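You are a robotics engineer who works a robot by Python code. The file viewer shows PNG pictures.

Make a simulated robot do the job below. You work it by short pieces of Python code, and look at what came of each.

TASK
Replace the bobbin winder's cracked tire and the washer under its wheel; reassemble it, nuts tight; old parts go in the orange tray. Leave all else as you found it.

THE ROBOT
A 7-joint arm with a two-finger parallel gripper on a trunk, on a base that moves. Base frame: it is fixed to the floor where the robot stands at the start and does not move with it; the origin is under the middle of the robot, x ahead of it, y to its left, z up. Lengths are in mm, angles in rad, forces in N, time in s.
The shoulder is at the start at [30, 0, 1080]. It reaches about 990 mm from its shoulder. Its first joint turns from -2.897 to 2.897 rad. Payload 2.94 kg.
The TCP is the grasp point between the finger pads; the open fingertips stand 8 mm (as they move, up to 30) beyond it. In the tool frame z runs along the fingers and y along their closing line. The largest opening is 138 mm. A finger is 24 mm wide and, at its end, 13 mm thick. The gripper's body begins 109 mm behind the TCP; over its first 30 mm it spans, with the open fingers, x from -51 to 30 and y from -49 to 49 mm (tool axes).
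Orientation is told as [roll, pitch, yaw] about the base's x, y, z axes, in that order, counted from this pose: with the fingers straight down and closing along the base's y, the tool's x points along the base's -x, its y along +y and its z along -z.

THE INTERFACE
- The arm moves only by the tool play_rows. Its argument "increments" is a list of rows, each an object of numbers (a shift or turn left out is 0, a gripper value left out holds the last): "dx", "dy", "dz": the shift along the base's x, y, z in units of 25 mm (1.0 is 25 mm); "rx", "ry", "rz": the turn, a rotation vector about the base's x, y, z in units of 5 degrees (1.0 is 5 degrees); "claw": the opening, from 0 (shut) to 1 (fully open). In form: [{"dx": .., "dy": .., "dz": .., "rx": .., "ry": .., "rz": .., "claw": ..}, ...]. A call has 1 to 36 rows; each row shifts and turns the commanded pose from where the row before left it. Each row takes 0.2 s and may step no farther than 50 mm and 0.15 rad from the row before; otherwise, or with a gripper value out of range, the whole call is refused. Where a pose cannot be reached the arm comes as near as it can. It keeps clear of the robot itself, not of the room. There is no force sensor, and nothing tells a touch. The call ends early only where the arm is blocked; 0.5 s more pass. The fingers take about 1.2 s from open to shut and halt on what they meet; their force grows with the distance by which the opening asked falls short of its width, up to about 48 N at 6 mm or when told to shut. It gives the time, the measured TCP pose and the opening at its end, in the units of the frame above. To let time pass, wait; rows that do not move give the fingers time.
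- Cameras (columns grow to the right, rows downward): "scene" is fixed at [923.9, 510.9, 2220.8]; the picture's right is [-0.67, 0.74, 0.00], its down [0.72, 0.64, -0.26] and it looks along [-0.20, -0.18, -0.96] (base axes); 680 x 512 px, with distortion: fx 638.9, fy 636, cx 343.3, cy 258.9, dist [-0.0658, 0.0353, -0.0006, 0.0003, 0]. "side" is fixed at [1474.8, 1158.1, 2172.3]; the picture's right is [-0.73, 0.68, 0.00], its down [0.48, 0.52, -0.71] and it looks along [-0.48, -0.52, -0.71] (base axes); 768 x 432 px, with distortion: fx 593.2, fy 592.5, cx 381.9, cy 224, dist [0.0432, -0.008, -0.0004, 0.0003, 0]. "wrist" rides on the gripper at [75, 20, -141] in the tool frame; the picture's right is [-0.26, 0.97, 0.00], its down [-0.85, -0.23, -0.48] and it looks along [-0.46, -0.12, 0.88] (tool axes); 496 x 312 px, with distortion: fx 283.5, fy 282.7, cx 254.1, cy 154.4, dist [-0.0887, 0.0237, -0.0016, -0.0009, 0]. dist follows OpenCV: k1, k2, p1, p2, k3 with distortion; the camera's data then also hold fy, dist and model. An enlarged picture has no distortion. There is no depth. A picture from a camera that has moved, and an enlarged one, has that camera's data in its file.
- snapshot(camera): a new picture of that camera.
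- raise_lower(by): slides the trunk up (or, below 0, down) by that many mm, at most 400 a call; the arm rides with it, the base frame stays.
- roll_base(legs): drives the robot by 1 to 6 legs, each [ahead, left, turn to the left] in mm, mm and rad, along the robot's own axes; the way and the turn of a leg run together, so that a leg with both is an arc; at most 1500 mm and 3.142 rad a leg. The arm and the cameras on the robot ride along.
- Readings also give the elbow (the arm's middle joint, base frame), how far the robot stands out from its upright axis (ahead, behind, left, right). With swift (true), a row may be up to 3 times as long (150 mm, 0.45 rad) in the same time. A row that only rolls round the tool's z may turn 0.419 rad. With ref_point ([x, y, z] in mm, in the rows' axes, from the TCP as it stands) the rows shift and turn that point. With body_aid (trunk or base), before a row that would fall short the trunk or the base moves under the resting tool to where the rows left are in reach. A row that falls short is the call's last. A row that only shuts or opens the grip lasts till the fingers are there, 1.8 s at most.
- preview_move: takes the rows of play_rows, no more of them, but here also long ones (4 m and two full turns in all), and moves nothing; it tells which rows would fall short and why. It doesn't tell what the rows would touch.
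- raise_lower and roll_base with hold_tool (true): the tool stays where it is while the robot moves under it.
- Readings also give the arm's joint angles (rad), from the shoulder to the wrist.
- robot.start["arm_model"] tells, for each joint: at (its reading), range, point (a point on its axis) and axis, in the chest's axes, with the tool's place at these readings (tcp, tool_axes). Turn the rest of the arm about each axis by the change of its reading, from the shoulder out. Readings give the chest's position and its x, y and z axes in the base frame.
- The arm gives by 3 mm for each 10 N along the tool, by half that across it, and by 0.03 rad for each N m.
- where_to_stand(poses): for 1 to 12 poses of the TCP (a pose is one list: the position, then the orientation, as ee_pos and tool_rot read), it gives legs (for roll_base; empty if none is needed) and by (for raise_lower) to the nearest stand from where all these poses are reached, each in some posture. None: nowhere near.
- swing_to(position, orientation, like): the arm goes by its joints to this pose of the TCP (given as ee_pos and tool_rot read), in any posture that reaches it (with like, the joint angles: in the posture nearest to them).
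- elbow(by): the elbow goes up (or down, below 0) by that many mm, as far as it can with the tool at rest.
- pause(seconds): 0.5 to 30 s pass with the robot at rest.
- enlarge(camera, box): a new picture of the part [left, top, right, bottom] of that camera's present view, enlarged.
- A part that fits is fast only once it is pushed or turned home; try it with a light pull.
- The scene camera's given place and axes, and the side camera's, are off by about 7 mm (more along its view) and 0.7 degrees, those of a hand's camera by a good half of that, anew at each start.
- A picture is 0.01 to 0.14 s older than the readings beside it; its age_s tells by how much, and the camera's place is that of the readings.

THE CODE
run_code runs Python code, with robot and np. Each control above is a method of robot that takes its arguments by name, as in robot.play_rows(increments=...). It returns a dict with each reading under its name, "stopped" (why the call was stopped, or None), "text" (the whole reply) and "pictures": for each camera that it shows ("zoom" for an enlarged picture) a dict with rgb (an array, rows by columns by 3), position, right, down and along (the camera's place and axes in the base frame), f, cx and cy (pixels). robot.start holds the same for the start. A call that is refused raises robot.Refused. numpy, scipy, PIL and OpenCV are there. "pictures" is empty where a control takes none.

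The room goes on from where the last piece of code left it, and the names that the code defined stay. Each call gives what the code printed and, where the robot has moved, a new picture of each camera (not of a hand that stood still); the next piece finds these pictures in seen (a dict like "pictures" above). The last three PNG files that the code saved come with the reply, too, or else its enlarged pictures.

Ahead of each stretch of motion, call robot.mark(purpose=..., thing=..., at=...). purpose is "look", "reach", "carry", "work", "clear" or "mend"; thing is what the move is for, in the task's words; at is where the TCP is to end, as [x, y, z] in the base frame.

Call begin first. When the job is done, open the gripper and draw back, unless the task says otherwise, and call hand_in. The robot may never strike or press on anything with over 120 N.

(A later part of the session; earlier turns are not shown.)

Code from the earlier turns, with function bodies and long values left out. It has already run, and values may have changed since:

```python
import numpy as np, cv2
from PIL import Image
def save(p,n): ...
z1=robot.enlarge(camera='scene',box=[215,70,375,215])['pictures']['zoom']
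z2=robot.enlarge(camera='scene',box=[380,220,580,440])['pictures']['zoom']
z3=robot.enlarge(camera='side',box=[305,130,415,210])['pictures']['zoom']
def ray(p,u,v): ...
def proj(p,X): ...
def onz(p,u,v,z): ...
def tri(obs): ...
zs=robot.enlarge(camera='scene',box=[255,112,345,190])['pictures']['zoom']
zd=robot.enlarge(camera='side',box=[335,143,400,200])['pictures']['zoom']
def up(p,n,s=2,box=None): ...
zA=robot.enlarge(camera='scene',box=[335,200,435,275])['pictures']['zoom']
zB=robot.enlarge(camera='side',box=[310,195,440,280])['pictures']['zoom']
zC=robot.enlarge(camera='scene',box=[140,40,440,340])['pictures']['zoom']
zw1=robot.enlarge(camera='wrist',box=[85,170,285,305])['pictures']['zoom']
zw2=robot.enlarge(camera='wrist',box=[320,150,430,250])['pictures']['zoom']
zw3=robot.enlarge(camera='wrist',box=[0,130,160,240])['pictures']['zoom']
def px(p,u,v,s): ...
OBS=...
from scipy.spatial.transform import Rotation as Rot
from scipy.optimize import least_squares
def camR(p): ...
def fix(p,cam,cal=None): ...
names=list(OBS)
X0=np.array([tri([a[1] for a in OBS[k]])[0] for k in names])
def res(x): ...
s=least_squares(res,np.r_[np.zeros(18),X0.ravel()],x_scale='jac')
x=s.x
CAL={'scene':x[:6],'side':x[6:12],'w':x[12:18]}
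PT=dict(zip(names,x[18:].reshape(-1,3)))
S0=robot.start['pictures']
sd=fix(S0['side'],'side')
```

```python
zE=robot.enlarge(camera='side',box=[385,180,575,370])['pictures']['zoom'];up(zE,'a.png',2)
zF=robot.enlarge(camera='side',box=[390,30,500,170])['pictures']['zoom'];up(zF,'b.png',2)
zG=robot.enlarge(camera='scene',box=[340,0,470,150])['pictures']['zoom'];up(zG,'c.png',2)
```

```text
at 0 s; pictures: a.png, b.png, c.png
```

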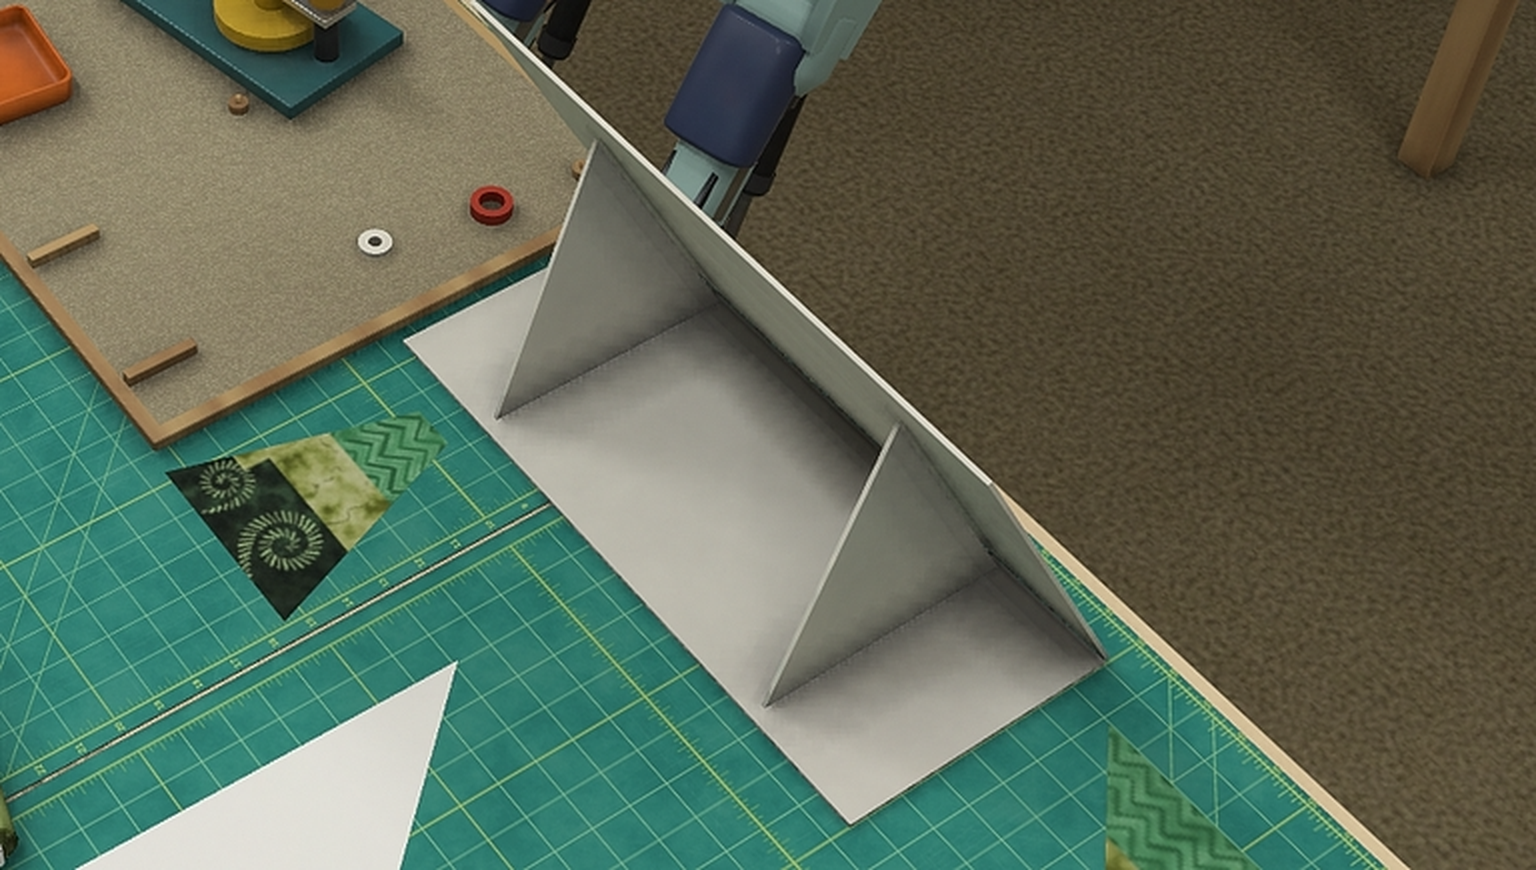

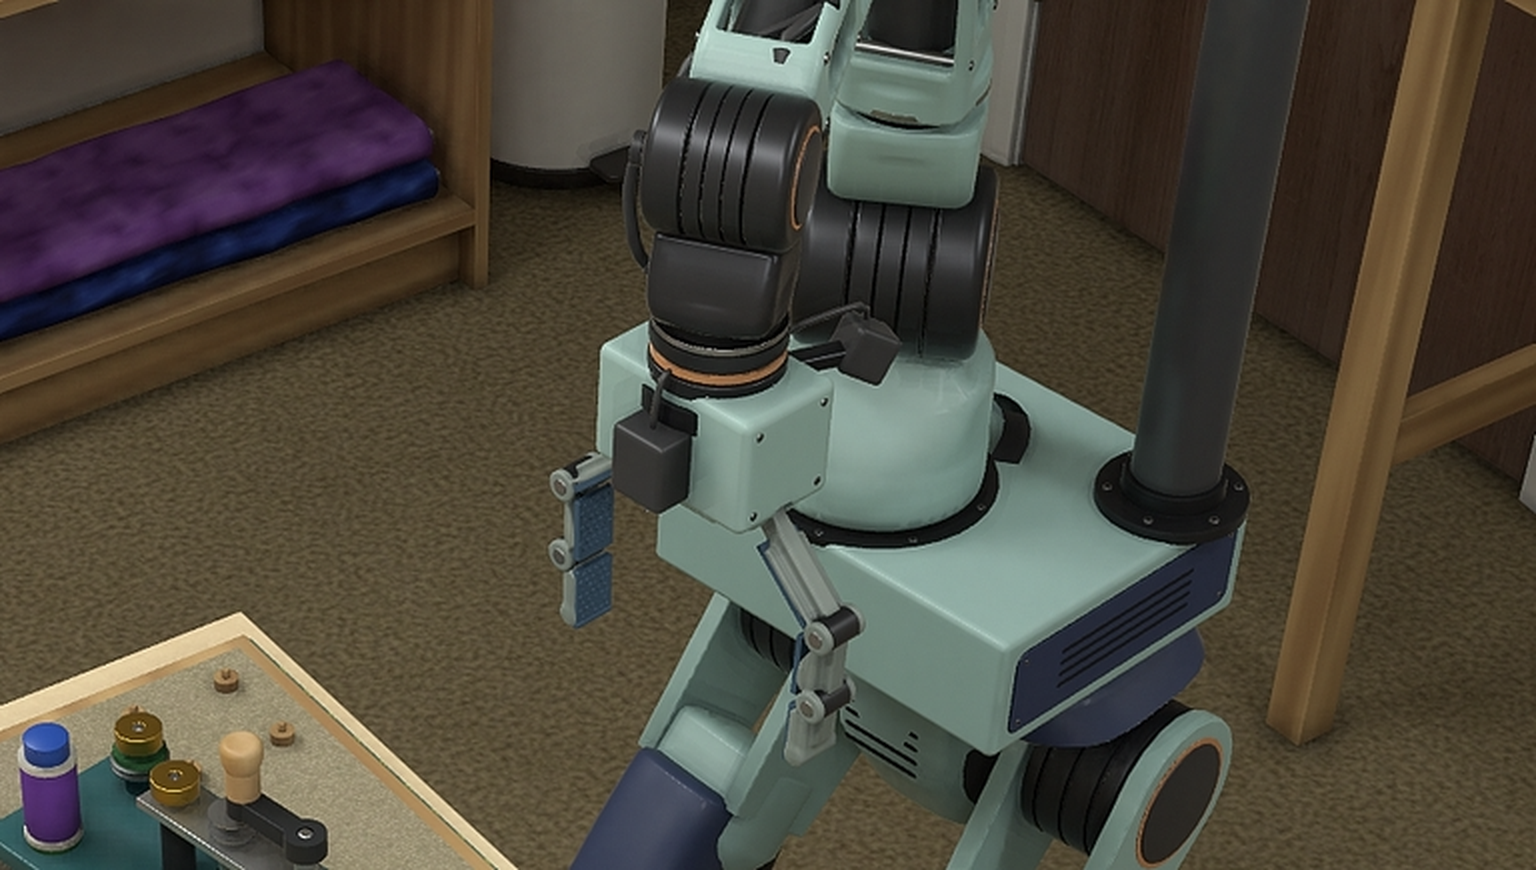

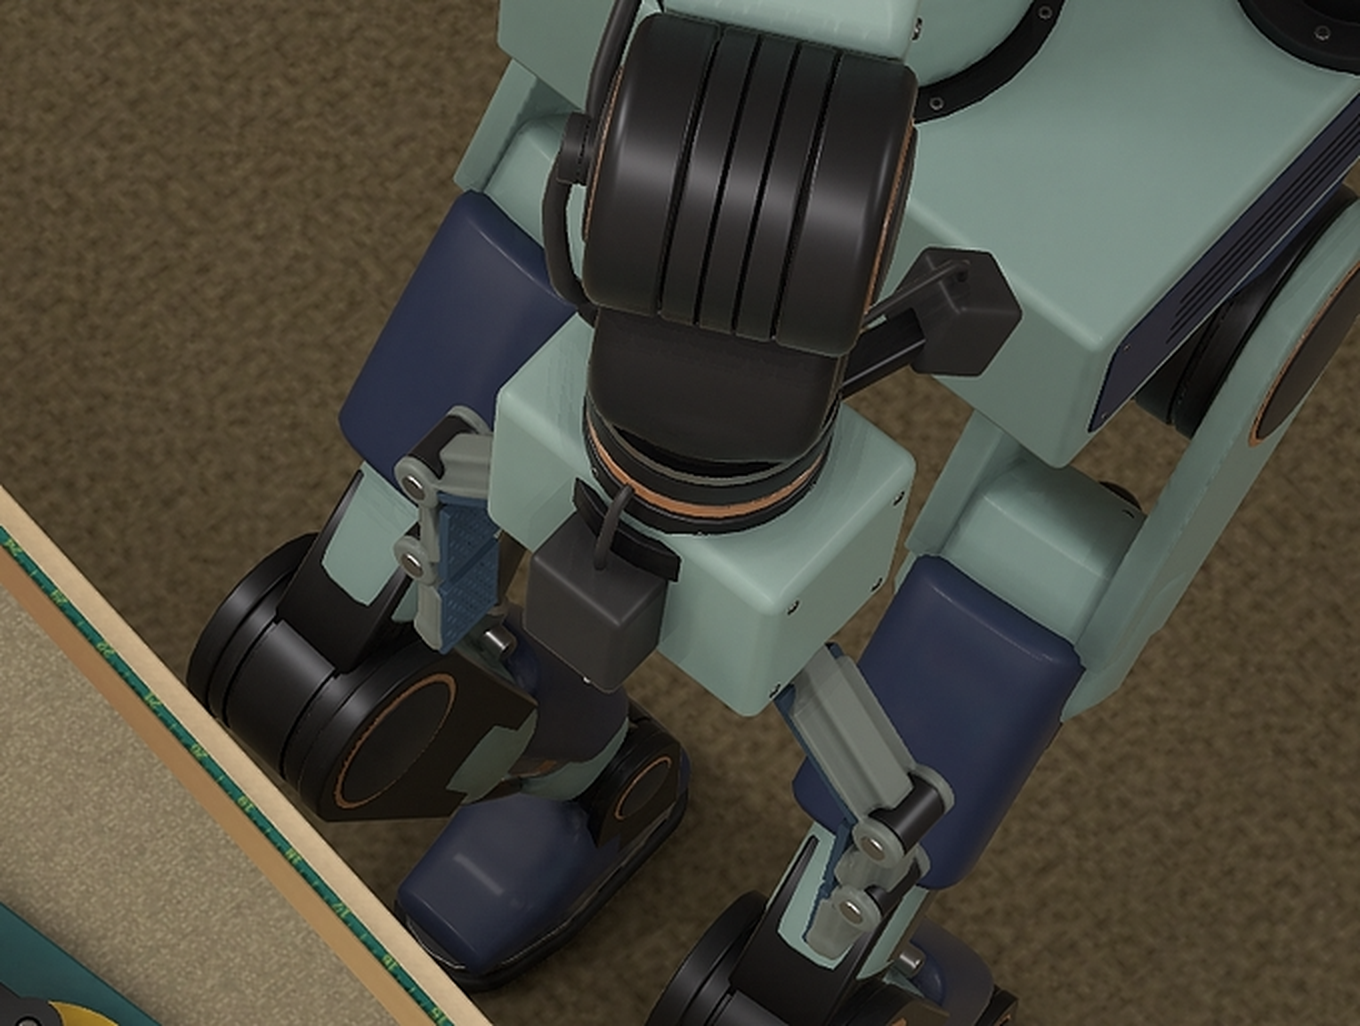

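```python
print('card top corner',tri([px(fix(zA,'scene'),516,433,1.5),px(fix(zE,'side'),470,3,2)]))
print('card other',tri([px(fix(z2,'scene'),517,501,1),px(fix(zE,'side'),992,485,2)]))
R0=np.diag([-1.,1,-1])
def toolR(r): return Rot.from_euler('xyz',r['tool_rot']).as_matrix()@R0
CMD={'p':np.array(robot.start['ee_pos'],float),'yaw':0.0,'w':138.0}
LAST=robot.start;LOG=[]
def show(r):
    print('t',r['time'],'pos',r['ee_pos'],'rot',r['tool_rot'],'w',r['gripper_width'],'q',r['joint angles'],'chest',r['chest position'],'stop',r['stopped'],'| cmd',CMD['p'].round(2),round(CMD['yaw'],2),CMD['w'])
def rows_from(path):
    """path: list of (pos,yaw_deg,width) absolute"""
    rows=[];p=CMD['p'].copy();y=CMD['yaw']
    for q,yw,w in path:
        d=(np.array(q,float)-p)/25
        rows.append({'dx':float(d[0]),'dy':float(d[1]),'dz':float(d[2]),'rz':float((yw-y)/5),'claw':float(np.clip(w/138,0,1))})
        p=np.array(q,float);y=yw
    return rows
def play(path,quiet=False):
    global LAST
    for i in range(0,len(path),36):
        part=path[i:i+36]
        r=robot.play_rows(increments=rows_from(part));LAST=r
        CMD['p']=np.array(part[-1][0],float);CMD['yaw']=part[-1][1];CMD['w']=part[-1][2]
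        LOG.append((CMD['p'].copy(),CMD['yaw'],CMD['w'],r['ee_pos'],r['tool_rot'],r['gripper_width']))
        if not quiet or r['stopped']: show(r)
        if r['stopped']: print(r['text']);raise RuntimeError('stopped')
    return r
def seg(p=None,yaw=None,w=None,v=30,vr=7.5,start=None,n=None,ease=True):
    p0,y0,w0=start if start is not None else (CMD['p'],CMD['yaw'],CMD['w'])
    p0=np.array(p0,float);p=p0 if p is None else np.array(p,float);yaw=y0 if yaw is None else yaw;w=w0 if w is None else w
    k=1.25 if ease else 1
    if n is None: n=max(1,int(np.ceil(k*max(np.linalg.norm(p-p0)/v,abs(yaw-y0)/vr))))
    out=[]
    for i in range(1,n+1):
        t=i/n
        s=0.5*t+0.5*(3*t*t-2*t**3) if ease else t
        out.append((p0+(p-p0)*s,y0+(yaw-y0)*s,w0+(w-w0)*t))
    return out
YW=92.0
path=seg([542.9,87.7,1095],YW,50)
print(robot.preview_move(increments=rows_from(path))['text'])
robot.mark(purpose='reach',thing='crank',at=[542.9,87.7,1030])
r=play(path);print(r['text']);print(r['pictures'].keys())
```

```text
card top corner (array([ 629.22087607,  358.10088353, 1167.41456218]), [0.0354977203707882, 0.035497720370734974])
card other (array([ 692.10938681,  773.8174688 , 1168.20597664]), [0.19091592936853002, 0.19091592936838248])
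every row is in reach
t 3.6 pos [542.5, 87.3, 1095.5] rot [0.001, -0.001, 1.609] w 49.3 q [-0.222, 0.396, -0.073, 1.363, 0.028, 1.384, -1.461] chest [0.3, 0.6, 1080.2] stop None | cmd [ 542.9   87.7 1095. ] 92.0 50.0
time: 3.6
ee_pos: [542.5, 87.3, 1095.5]
tool_rot: [0.001, -0.001, 1.609]
gripper_width: 49.3
joint angles: [-0.222, 0.396, -0.073, 1.363, 0.028, 1.384, -1.461]
elbow: [198.1, 32.8, 1399.8]
joints allow a turn about the tool's z of: [5.061, -1.571]
trunk travel left (down, up): [-300.0, 154.0]
robot x, y, heading: [-1.6, 3.0, -0.001]
stands out: [592.0, 283.0, 283.0, 283.0]
chest position: [0.3, 0.6, 1080.2]
chest axes: [[1.0, 0.0, -0.0001], [0.0, 1.0, 0.0], [0.0001, 0.0, 1.0]]
dict_keys([])
at 4 s; pictures: scene, wrist, side
```

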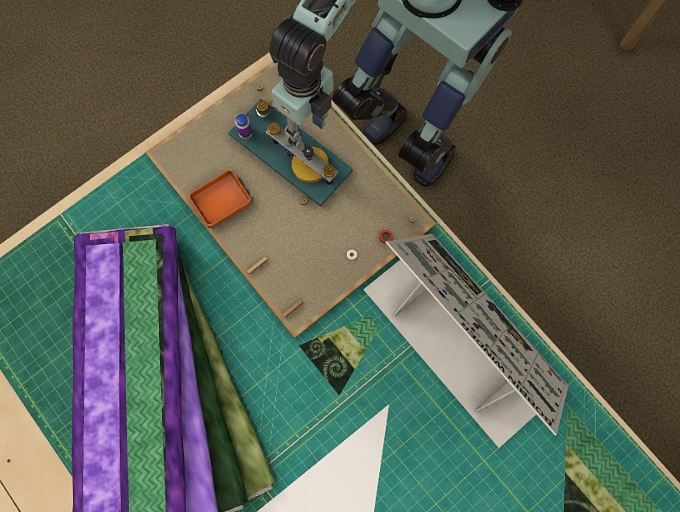

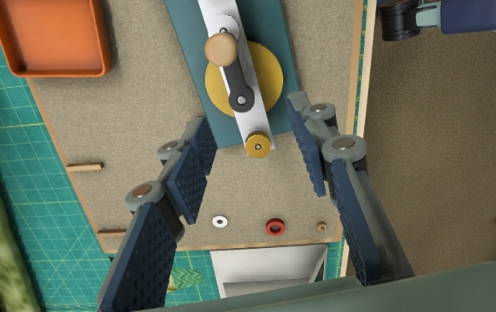

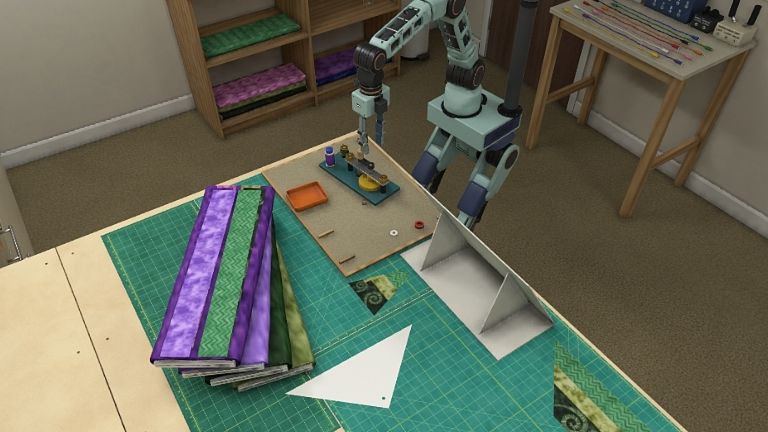

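```python
def Z(cam,box):
    r=robot.enlarge(camera=cam,box=[int(round(b)) for b in box]);p=r['pictures']['zoom']
    p['cam']={'wrist':'w'}.get(cam,cam);p['ee']=np.array(LAST['ee_pos']);p['R']=toolR(LAST);p['w']=LAST['gripper_width'];return p
for p,c in[(z1,'scene'),(z2,'scene'),(zs,'scene'),(zA,'scene'),(zC,'scene'),(zG,'scene'),(z3,'side'),(zd,'side'),(zB,'side'),(zE,'side'),(zF,'side'),(zw1,'w'),(zw2,'w'),(zw3,'w')]: p['cam']=c
W0=dict(S0['wrist']);W0['cam']='w'
W1=dict(seen['wrist']);W1['cam']='w'
h1=Z('wrist',[170,20,340,170]);up(h1,'a.png',3)
h2=Z('wrist',[190,195,340,255]);up(h2,'b.png',3)
h3=Z('side',[335,115,415,195]);up(h3,'c.png',2)
print({a:b for a,b in h1.items() if a!='rgb'})
print(toolR(LAST).T@(h1['position']-h1['ee']), toolR(robot.start).T@(W0['position']-robot.start['ee_pos']))
print(toolR(LAST).T@camR(h1),toolR(robot.start).T@camR(W0))
```

```text
{'position': array([ 526.7,   11.9, 1238.3]), 'right': array([-9.741e-01,  2.263e-01, -4.000e-04]), 'down': array([0.1988, 0.8568, 0.4758]), 'along': array([ 0.108 ,  0.4634, -0.8795]), 'f': 573.4, 'cx': 245.7, 'cy': 279.5, 'age_s': 0.03, 'cam': 'w', 'ee': array([ 542.5,   87.3, 1095.5]), 'R': array([[ 3.81943616e-02, -9.99269791e-01, -1.03746452e-03],
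       [-9.99269829e-01, -3.81953609e-02,  9.61075288e-04],
       [-9.99999833e-04,  9.99999333e-04, -9.99999000e-01]]), 'w': 49.3}
[  74.5986742    18.81119281 -142.85593034] [  73.88036305   19.52968037 -144.21960179]
[[-0.26330259 -0.84903419 -0.45805315]
 [ 0.96471192 -0.2309257  -0.12650786]
 [ 0.00163325 -0.47519918  0.87987673]] [[-0.26379921 -0.84820498 -0.45930196]
 [ 0.96457653 -0.23268661 -0.12429424]
 [-0.00144642 -0.47582062  0.87954116]]
at 4 s; pictures: a.png, b.png, c.png
```

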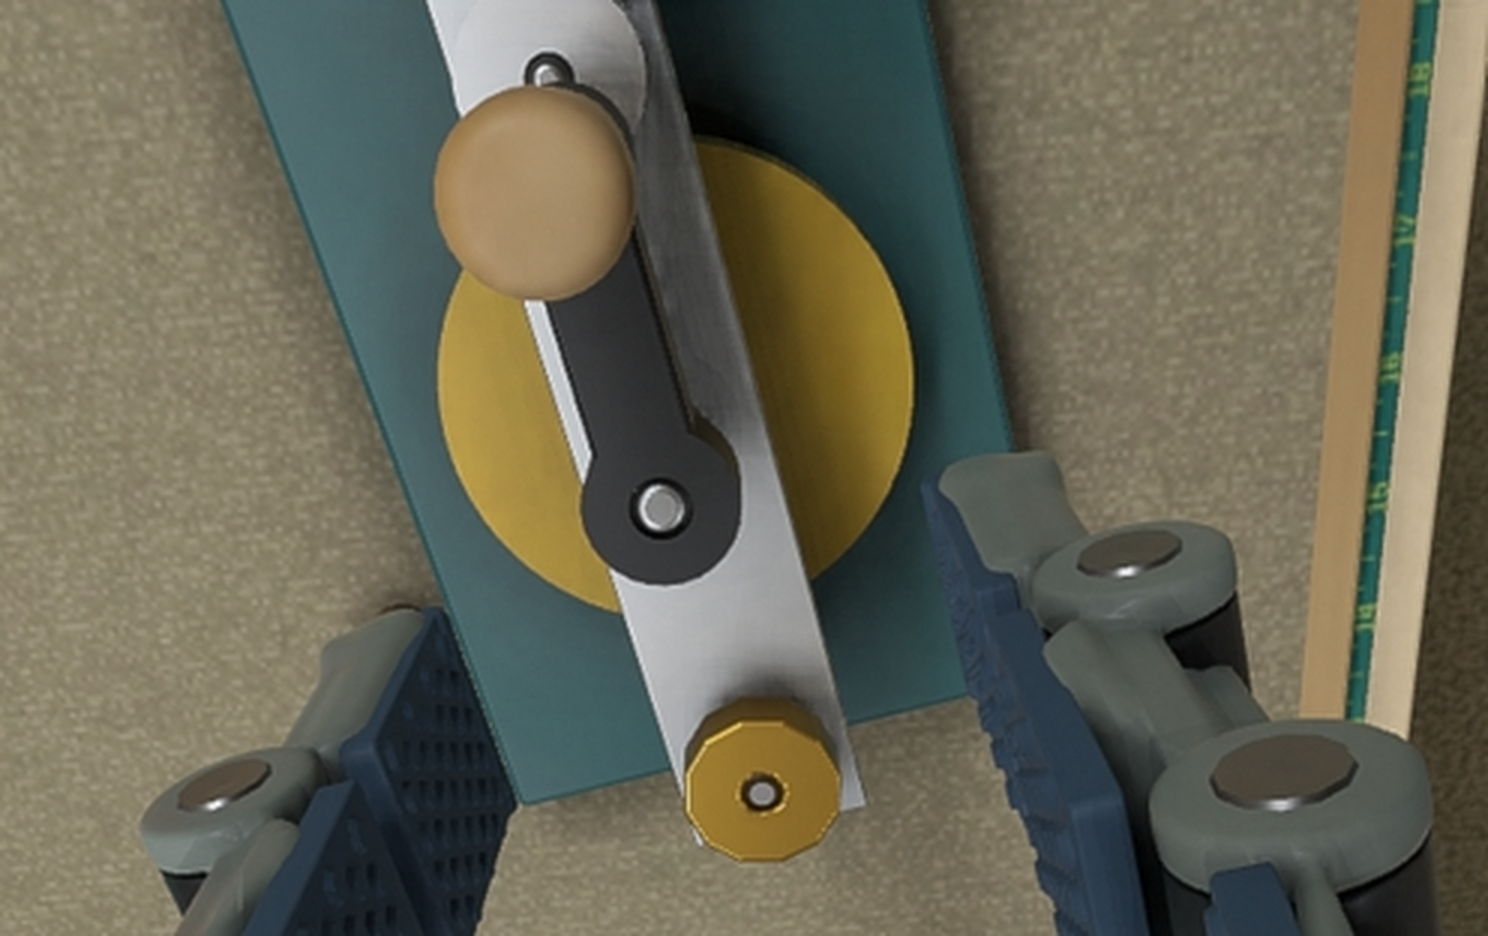

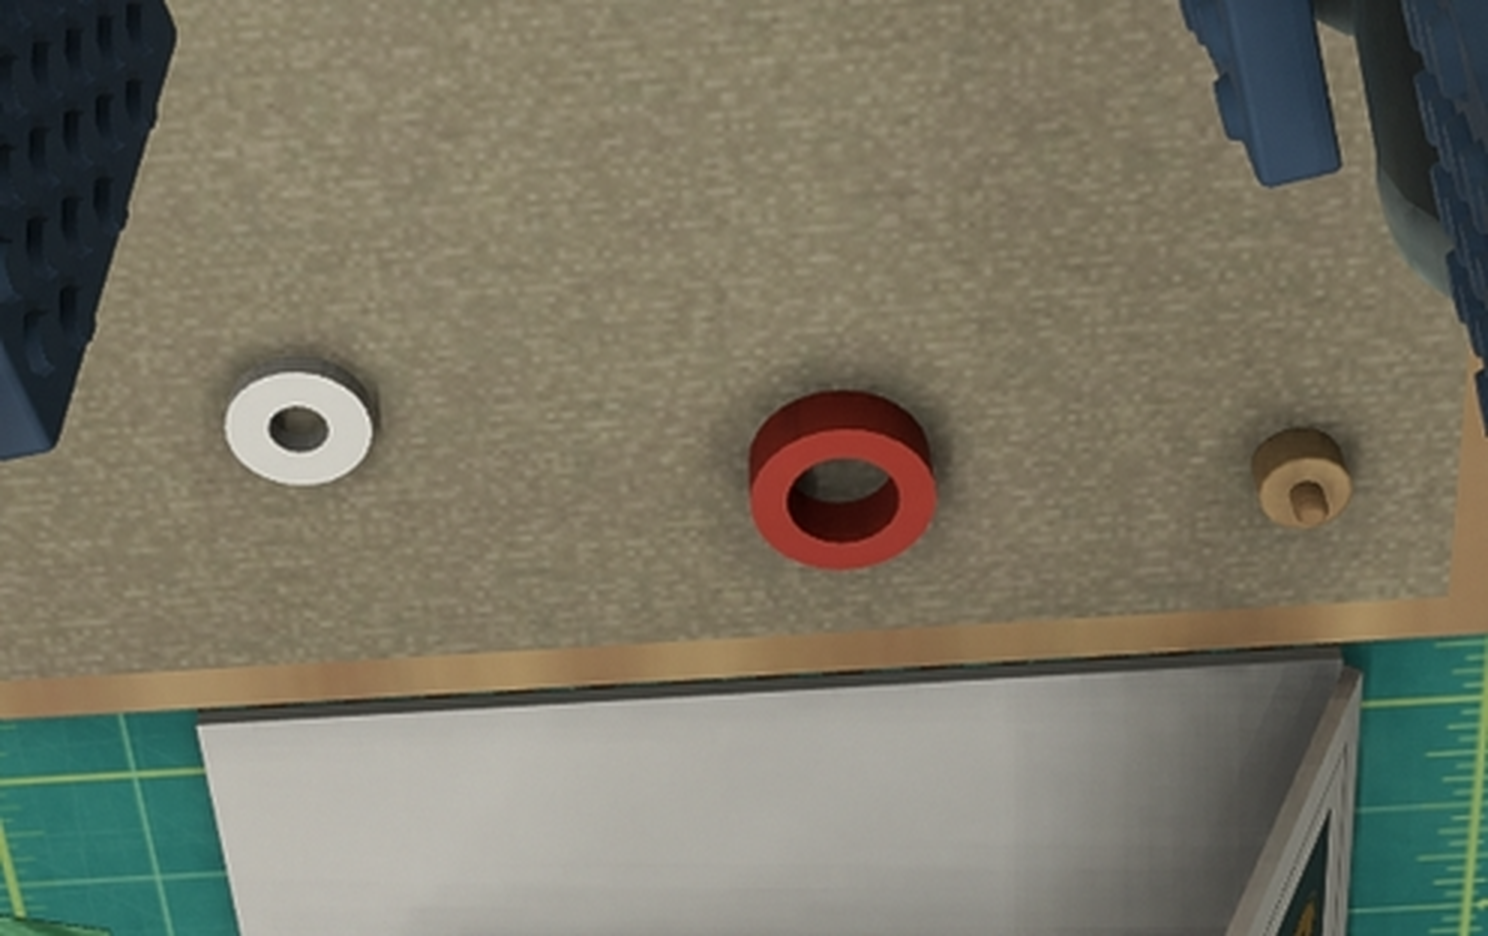

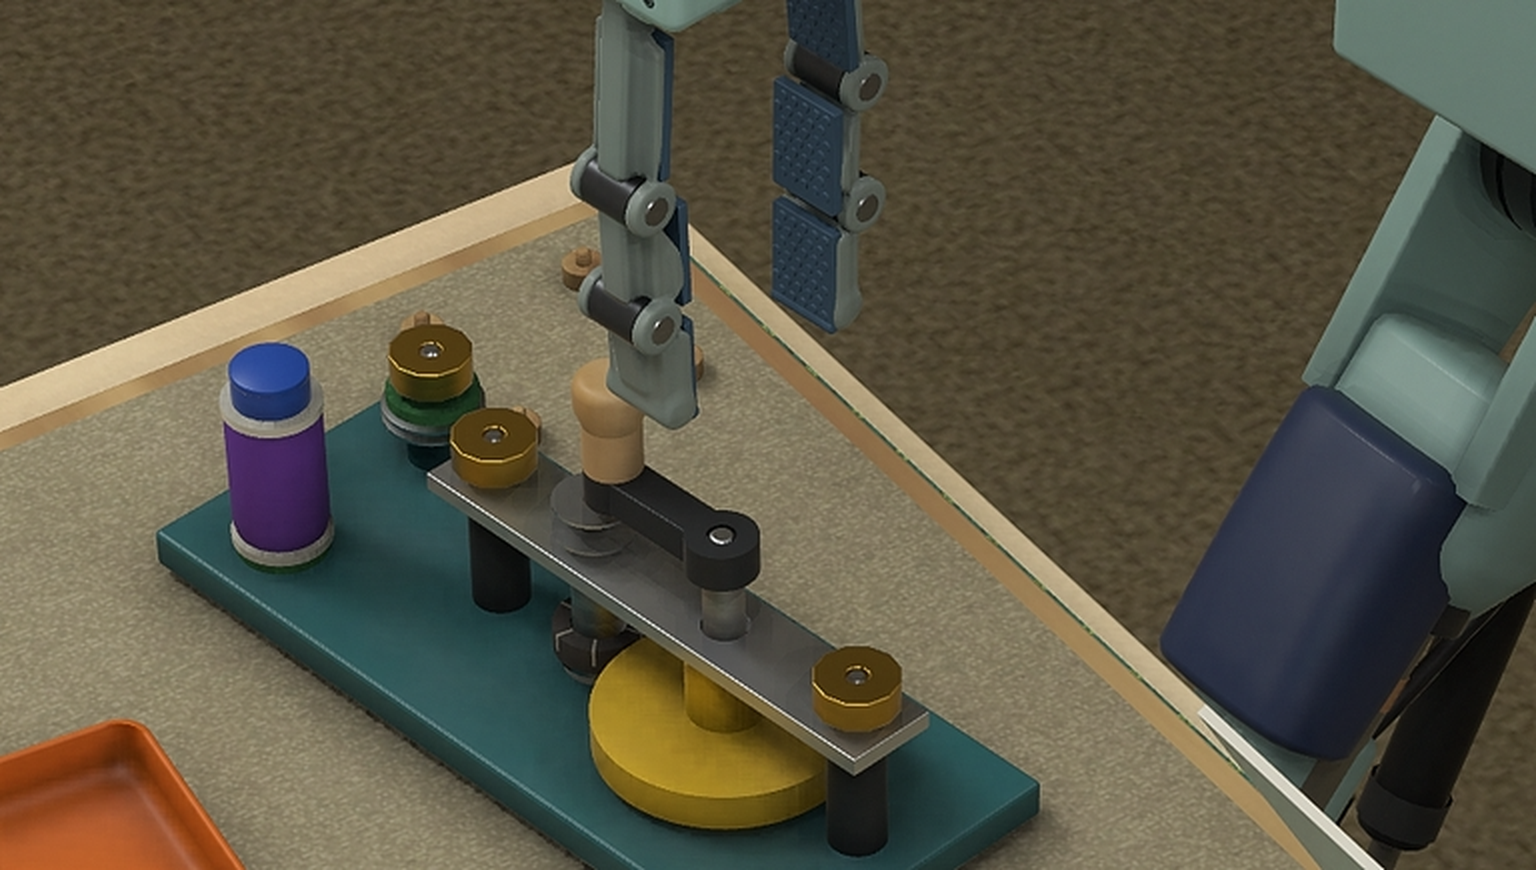

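```python
class View:
    def __init__(s,cam,pics,r=None,cmd=None):
        s.cam=cam;s.pics=pics;p=pics[0]
        s.C0=np.array(p['position'],float);s.Rc0=camR(p)
        if cam=='w':
            s.ee=np.array(r['ee_pos'],float);s.Rt=toolR(r);s.w=r['gripper_width'];s.cmd=cmd
        q=fix(p,cam);s.C=q['position'];s.R=camR(q)
    def pic(s,p):
        q=dict(p);q['position']=s.C;q['right'],q['down'],q['along']=s.R.T;return q
    def nrm(s,X):
        c=(np.atleast_2d(X)-s.C)@s.R;return c[:,:2]/c[:,2:]
def pn(p,u,v,sc=1):
    u=(u+.5)/sc-.5;v=(v+.5)/sc-.5
    o,d=ray(p,u,v);c=camR(p).T@d;return c[:2]/c[2]
def ortho(V,z,ext,res,gray=True):
    xs=np.arange(ext[0],ext[1],res);ys=np.arange(ext[2],ext[3],res)
    gx,gy=np.meshgrid(xs,ys,indexing='ij')   # rows = x, cols = y
    P=np.stack([gx.ravel(),gy.ravel(),np.full(gx.size,z)],1)
    c=(P-V.C)@V.R;ok=(c[:,2]>10)&(np.abs(c[:,0])<1.1*c[:,2])&(np.abs(c[:,1])<0.75*c[:,2])
    out=np.zeros(gx.shape+(3,),np.float32);wt=np.zeros(gx.shape,np.float32)
    for p in V.pics:
        uv=proj(V.pic(p),P).astype(np.float32);uv[~ok]=-100;u=uv[:,0].reshape(gx.shape);v=uv[:,1].reshape(gx.shape)
        h,w=p['rgb'].shape[:2]
        ww=np.clip(np.minimum(np.minimum(u,w-1-u),np.minimum(v,h-1-v))-1,0,6)*(p['f']/300)**6
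        if ww.max()<=0: continue
        out+=cv2.remap(p['rgb'],u,v,cv2.INTER_CUBIC)*ww[...,None];wt+=ww
    return out/np.maximum(wt,1e-9)[...,None],wt>0
def tiles(cam,box,nx,ny):
    out=[];w=(box[2]-box[0])/nx;h=(box[3]-box[1])/ny
    W,H={'scene':(680,512),'side':(768,432),'wrist':(496,312)}[cam]
    for i in range(nx):
        for j in range(ny):
            out.append(Z(cam,[max(0,box[0]+i*w-3),max(0,box[1]+j*h-3),min(W,box[0]+(i+1)*w+3),min(H,box[1]+(j+1)*h+3)]))
    return out
VS=View('scene',tiles('scene',[150,50,440,335],3,4))
VD=View('side',tiles('side',[260,128,445,280],2,3))
V0=View('w',[W0,zw1,zw2,zw3],robot.start,(np.array(robot.start['ee_pos']),0.0))
V1=View('w',[W1,h1,h2]+tiles('wrist',[0,0,400,260],3,3),LAST,(CMD['p'].copy(),CMD['yaw']))
ZF=915.0;EXT=(380,840,-180,380);RES=0.5
ims=[ortho(V,ZF,EXT,RES)[0] for V in(VS,VD,V0,V1)]
Image.fromarray(np.clip(np.vstack([np.hstack(ims[:2]),np.hstack(ims[2:])]),0,255).astype(np.uint8)).resize((1680,1380)).save('a.png')
```

```text
at 4 s; pictures: a.png
```

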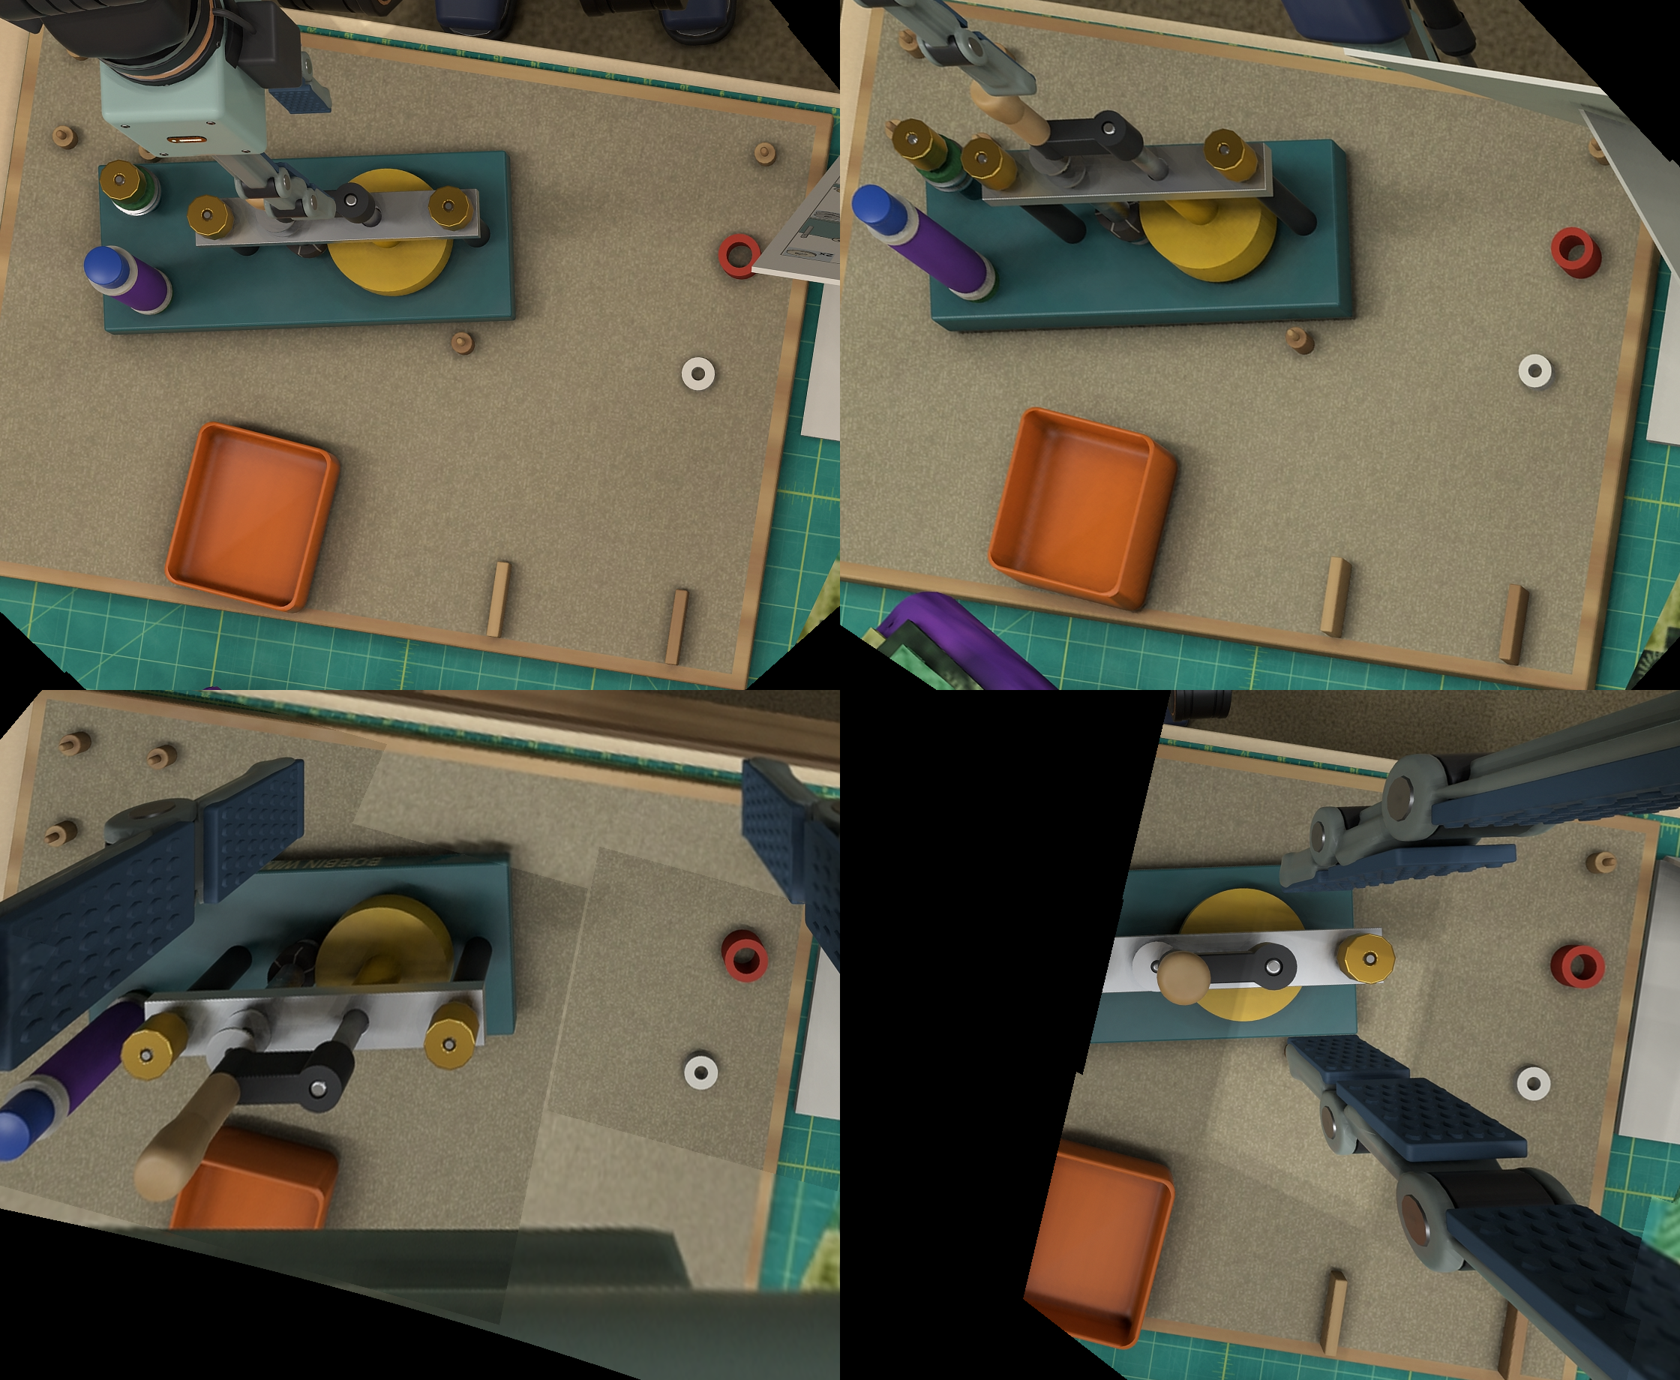

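```python
def feltmask(im,ok):
    b=cv2.GaussianBlur(im,(0,0),2.5);R,G,B=b[...,0],b[...,1],b[...,2]+1e-3
    m=ok&(R/(G+1e-3)>1.02)&(R/(G+1e-3)<1.22)&(G/B>1.08)&(G/B<1.42)&(G>60)
    return cv2.erode(m.astype(np.uint8),np.ones((7,7),np.uint8))>0
def hp(im):
    g=np.log(np.maximum(im.mean(2),5)).astype(np.float32)
    return np.clip(cv2.GaussianBlur(g,(0,0),1.0)-cv2.GaussianBlur(g,(0,0),5),-.08,.08)
def prep(V,ext=EXT):
    im,ok=ortho(V,ZF,ext,RES);return hp(im),feltmask(im,ok)
def match(A,B,ext=EXT,hw=18,sr=12,step=24,thr=0.5):
    (a,ma),(b,mb)=A,B;out=[]
    for i in range(hw+sr,a.shape[0]-hw-sr,step):
        for j in range(hw+sr,a.shape[1]-hw-sr,step):
            if not(ma[i-hw:i+hw+1,j-hw:j+hw+1].all() and mb[i-hw:i+hw+1,j-hw:j+hw+1].mean()>.97):continue
            c=cv2.matchTemplate(b[i-hw-sr:i+hw+sr+1,j-hw-sr:j+hw+sr+1],a[i-hw:i+hw+1,j-hw:j+hw+1],cv2.TM_CCOEFF_NORMED)
            k,l=np.unravel_index(c.argmax(),c.shape)
            if c[k,l]<thr or k in(0,2*sr) or l in(0,2*sr):continue
            dk=.5*(c[k-1,l]-c[k+1,l])/(c[k-1,l]-2*c[k,l]+c[k+1,l]);dl=.5*(c[k,l-1]-c[k,l+1])/(c[k,l-1]-2*c[k,l]+c[k,l+1])
            out.append([ext[0]+i*RES,ext[2]+j*RES,ext[0]+(i+k+dk-sr)*RES,ext[2]+(j+l+dl-sr)*RES,c[k,l]])
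    return np.array(out).reshape(-1,5)
VIEWS={'S':VS,'D':VD,'0':V0,'1':V1}
PREP={k:prep(V) for k,V in VIEWS.items()}
PAIRS=[]
def addpair(a,b):
    m=match(PREP[a],PREP[b])
    if len(m)==0: print(a,b,0);return
    z=np.full((len(m),1),ZF)
    PAIRS.append((a,b,VIEWS[a].nrm(np.hstack([m[:,:2],z])),VIEWS[b].nrm(np.hstack([m[:,2:4],z]))))
    d=m[:,2:4]-m[:,:2];print(a,b,len(m),'ncc',m[:,4].mean().round(2),'shift',d.mean(0).round(2),d.std(0).round(2))
for a,b in[('S','D'),('S','0'),('S','1'),('D','0'),('D','1'),('0','1')]:addpair(a,b)
```

```text
S D 615 ncc 0.96 shift [-0.23 -0.21] [0.37 0.36]
S 0 377 ncc 0.84 shift [1.08 0.07] [0.47 0.37]
S 1 0
D 0 362 ncc 0.85 shift [1.43 0.29] [0.41 0.41]
D 1 0
0 1 0
at 4 s; pictures: none, as the robot has not moved
```

```python
def which(p):
    if p['cam']=='scene':return 'S'
    if p['cam']=='side':return 'D'
    return '0'
PO={}
for k,o in OBS.items():
    sg=0.12 if k in('nutA','nutB','shaft','tire','washer','tens') else (0.25 if k[:2]=='br' else 0.8)
    PO[k]=[(which(p),pn(p,u,v),sg) for c,(p,u,v) in o]
PO['nutA'].append(('1',pn(h1,762,794,3),.12));PO['shaft'].append(('1',pn(h1,660,508,3),.12))
PO['tire'].append(('1',pn(h2,843,500,3),.15));PO['washer'].append(('1',pn(h2,299,429,3),.15));PO['br2'].append(('1',pn(h1,864,805,3),.25))
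def mount0():
    ws=[V for V in VIEWS.values() if V.cam=='w']
    return np.mean([V.Rt.T@(V.C0-V.ee) for V in ws],0),Rot.from_matrix([V.Rt.T@V.Rc0 for V in ws]).mean().as_matrix()
def rv(v):return Rot.from_rotvec(v).as_matrix()
def Rcmd(yaw):return Rot.from_euler('z',yaw,degrees=True).as_matrix()@R0
HE=np.zeros(6);MT,MR=None,None
def BA(extra=None):
    global HE,ZF,MT,MR,PT
    keys=list(VIEWS);nm=list(PO);m0,M0=mount0()
    x0=np.r_[HE,ZF,np.zeros(6*len(keys)),np.array([PT[k] for k in nm]).ravel()]
    base={k:(VIEWS[k].C.copy(),VIEWS[k].R.copy()) for k in keys}
    def unpack(x):
        ps={k:(base[k][0]+x[7+6*i:10+6*i],rv(x[10+6*i:13+6*i])@base[k][1]) for i,k in enumerate(keys)}
        return ps,dict(zip(nm,x[7+6*len(keys):].reshape(-1,3))),m0+x[:3],rv(x[3:6])@M0
    def plane(C,R,n,z):
        d=np.c_[n,np.ones(len(n))]@R.T;return C[:2]+d[:,:2]*((z-C[2])/d[:,2])[:,None]
    def f(x):
        ps,D,mt,mr=unpack(x);r=[x[:3]/3,x[3:6]/.005]
        for k in keys:
            V=VIEWS[k];C,R=ps[k]
            if V.cam!='w':
                r+=[V.Rc0.T@(C-V.C0)/np.array([4,4,7]),Rot.from_matrix(R@V.Rc0.T).as_rotvec()/.007]
            else:
                Rt=R@mr.T;t=C-Rt@mt
                r+=[(t-V.ee)/.5,Rot.from_matrix(Rt@V.Rt.T).as_rotvec()/.0015]
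                r+=[(t+Rt@m0-V.C0)/.6,Rot.from_matrix(Rt@M0@V.Rc0.T).as_rotvec()/.0015]
                if V.cmd is not None: r+=[(t-V.cmd[0])/.8,Rot.from_matrix(Rt@Rcmd(V.cmd[1]).T).as_rotvec()/.003]
        for a,b,na,nb in PAIRS:
            e=(plane(*ps[a],na,x[6])-plane(*ps[b],nb,x[6])).ravel()/.15
            r.append(np.sign(e)*np.sqrt(2*(np.sqrt(1+e*e)-1))*min(1,np.sqrt(80/len(na))))
        for k in nm:
            for v,n,sg in PO[k]:
                C,R=ps[v];c=(D[k]-C)@R;r.append((c[:2]-n*c[2])/sg)
        r.append([(D['nutA'][2]-D['nutB'][2])/.15,(D['br1'][2]-D['br2'][2])/.2,(D['br1'][2]-D['br3'][2])/.2])
        if extra: r.append(extra(ps,D,mt,mr))
        return np.concatenate(r)
    s=least_squares(f,x0,x_scale='jac');x=s.x
    ps,D,MT,MR=unpack(x);HE=x[:6];ZF=x[6];PT.update(D)
    cov=np.linalg.inv(s.jac.T@s.jac);sd_=np.sqrt(np.diag(cov))
    for k in keys:
        V=VIEWS[k];V.C,V.R=ps[k]
        if V.cam=='w':
            Rt=V.R@MR.T;t=V.C-Rt@MT;print(k,'tool',t.round(2),'read',V.ee,'tilt mrad',(Rot.from_matrix(Rt@V.Rt.T).as_rotvec()*1e3).round(1))
        else: CAL[V.cam]=np.r_[V.Rc0.T@(V.C-V.C0),Rot.from_matrix(V.Rc0.T@V.R).as_rotvec()]
    CAL['w']=np.r_[M0.T@(MT-m0),Rot.from_matrix(M0.T@MR).as_rotvec()]
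    print('cost',round(s.cost,1),'ZF',ZF.round(2),'mount',MT.round(2),'HE',HE[:3].round(2),np.degrees(HE[3:]).round(2),'sd',sd_[:3].round(2),np.degrees(sd_[3:6]).round(2))
    for a,b,na,nb in PAIRS:
        e=plane(*ps[a],na,ZF)-plane(*ps[b],nb,ZF);print(a+'-'+b,len(na),np.median(np.abs(e)).round(3),end='; ')
    print()
BA()
PREP={k:prep(V) for k,V in VIEWS.items()};PAIRS.clear()
for a,b in[('S','D'),('S','0'),('S','1'),('D','0'),('D','1'),('0','1')]:addpair(a,b)
BA()
for k in PT:print(k,PT[k].round(2))
```

```text
0 tool [ 387.33  192.68 1080.99] read [ 387.1  192.6 1080.7] tilt mrad [ 0.6 -0.1 -0.6]
1 tool [ 542.65   87.28 1095.12] read [ 542.5   87.3 1095.5] tilt mrad [-0.3 -0.6 -0.1]
cost 276.2 ZF 918.62 mount [  63.21   20.63 -143.91] HE [-11.03   1.46  -0.37] [-0.17  0.07  0.17] sd [0.77 0.58 2.47] [0.05 0.05 0.13]
S-D 615 0.074; S-0 377 0.086; D-0 362 0.102; 
S D 616 ncc 0.97 shift [-0.01 -0.02] [0.09 0.11]
S 0 374 ncc 0.86 shift [-0.11 -0.01] [0.37 0.12]
S 1 290 ncc 0.94 shift [ 0.04 -0.08] [0.06 0.15]
D 0 369 ncc 0.86 shift [-0.08 -0.01] [0.33 0.12]
D 1 276 ncc 0.94 shift [ 0.01 -0.09] [0.11 0.2 ]
0 1 189 ncc 0.89 shift [ 0.02 -0.05] [0.13 0.14]
0 tool [ 387.36  192.67 1081.02] read [ 387.1  192.6 1080.7] tilt mrad [ 0.3 -0.6 -0.9]
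1 tool [ 542.64   87.25 1095.08] read [ 542.5   87.3 1095.5] tilt mrad [-0.8 -0.3  0.2]
cost 319.0 ZF 918.5 mount [  62.95   20.69 -143.8 ] HE [-11.28   1.51  -0.26] [-0.16  0.11  0.22] sd [0.75 0.55 2.45] [0.04 0.04 0.13]
S-D 616 0.065; S-0 374 0.066; S-1 290 0.031; D-0 369 0.083; D-1 276 0.043; 0-1 189 0.057; 
nutA [548.36 144.14 994.49]
nutB [553.53  -6.71 994.43]
shaft [ 550.29   89.78 1013.23]
br1 [562.53 158.27 980.44]
br2 [533.5  157.32 980.45]
br3 [568.57 -19.52 980.42]
tire [560.31 314.8  927.39]
washer [637.34 286.75 922.33]
peg1 [ 421.15 -122.41  929.  ]
peg2 [430.59 -65.3  929.59]
peg3 [ 480.05 -131.19  929.66]
peg5 [616.48 130.88 928.48]
basec1 [600.35 165.95 932.55]
basec2 [494.53 162.53 932.94]
basec3 [ 608.87 -101.36  930.79]
tens [524.36 -71.79 972.5 ]
knob [ 551.7    44.95 1042.81]
cap [ 586.18  -69.6  1000.45]
at 4 s; pictures: none, as the robot has not moved
```

```python
h4=Z('scene',[270,95,340,165]);up(h4,'a.png',2)
h5=Z('side',[348,115,398,160]);up(h5,'b.png',2)
h6=Z('wrist',[120,80,380,230]);up(h6,'c.png',3)
def wray(p,u,v,sc=1):
    n=pn(p,u,v,sc);d=MR@np.r_[n,1];return MT,d/np.linalg.norm(d)
for nm_,(u,v) in(('L',(432,608)),('R',(922,483))):
    o,d=wray(h1,u,v,3)
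    for z in(24,27,30):print(nm_,z,(o+d*(z-o[2])/d[2]).round(2))
```

```text
L 24 [ 10.63 -26.25  24.  ]
L 27 [  9.69 -27.09  27.  ]
L 30 [  8.76 -27.93  30.  ]
R 24 [ 9.96 25.38 24.  ]
R 27 [ 9.01 25.46 27.  ]
R 30 [ 8.06 25.54 30.  ]
at 4 s; pictures: a.png, b.png, c.png
```

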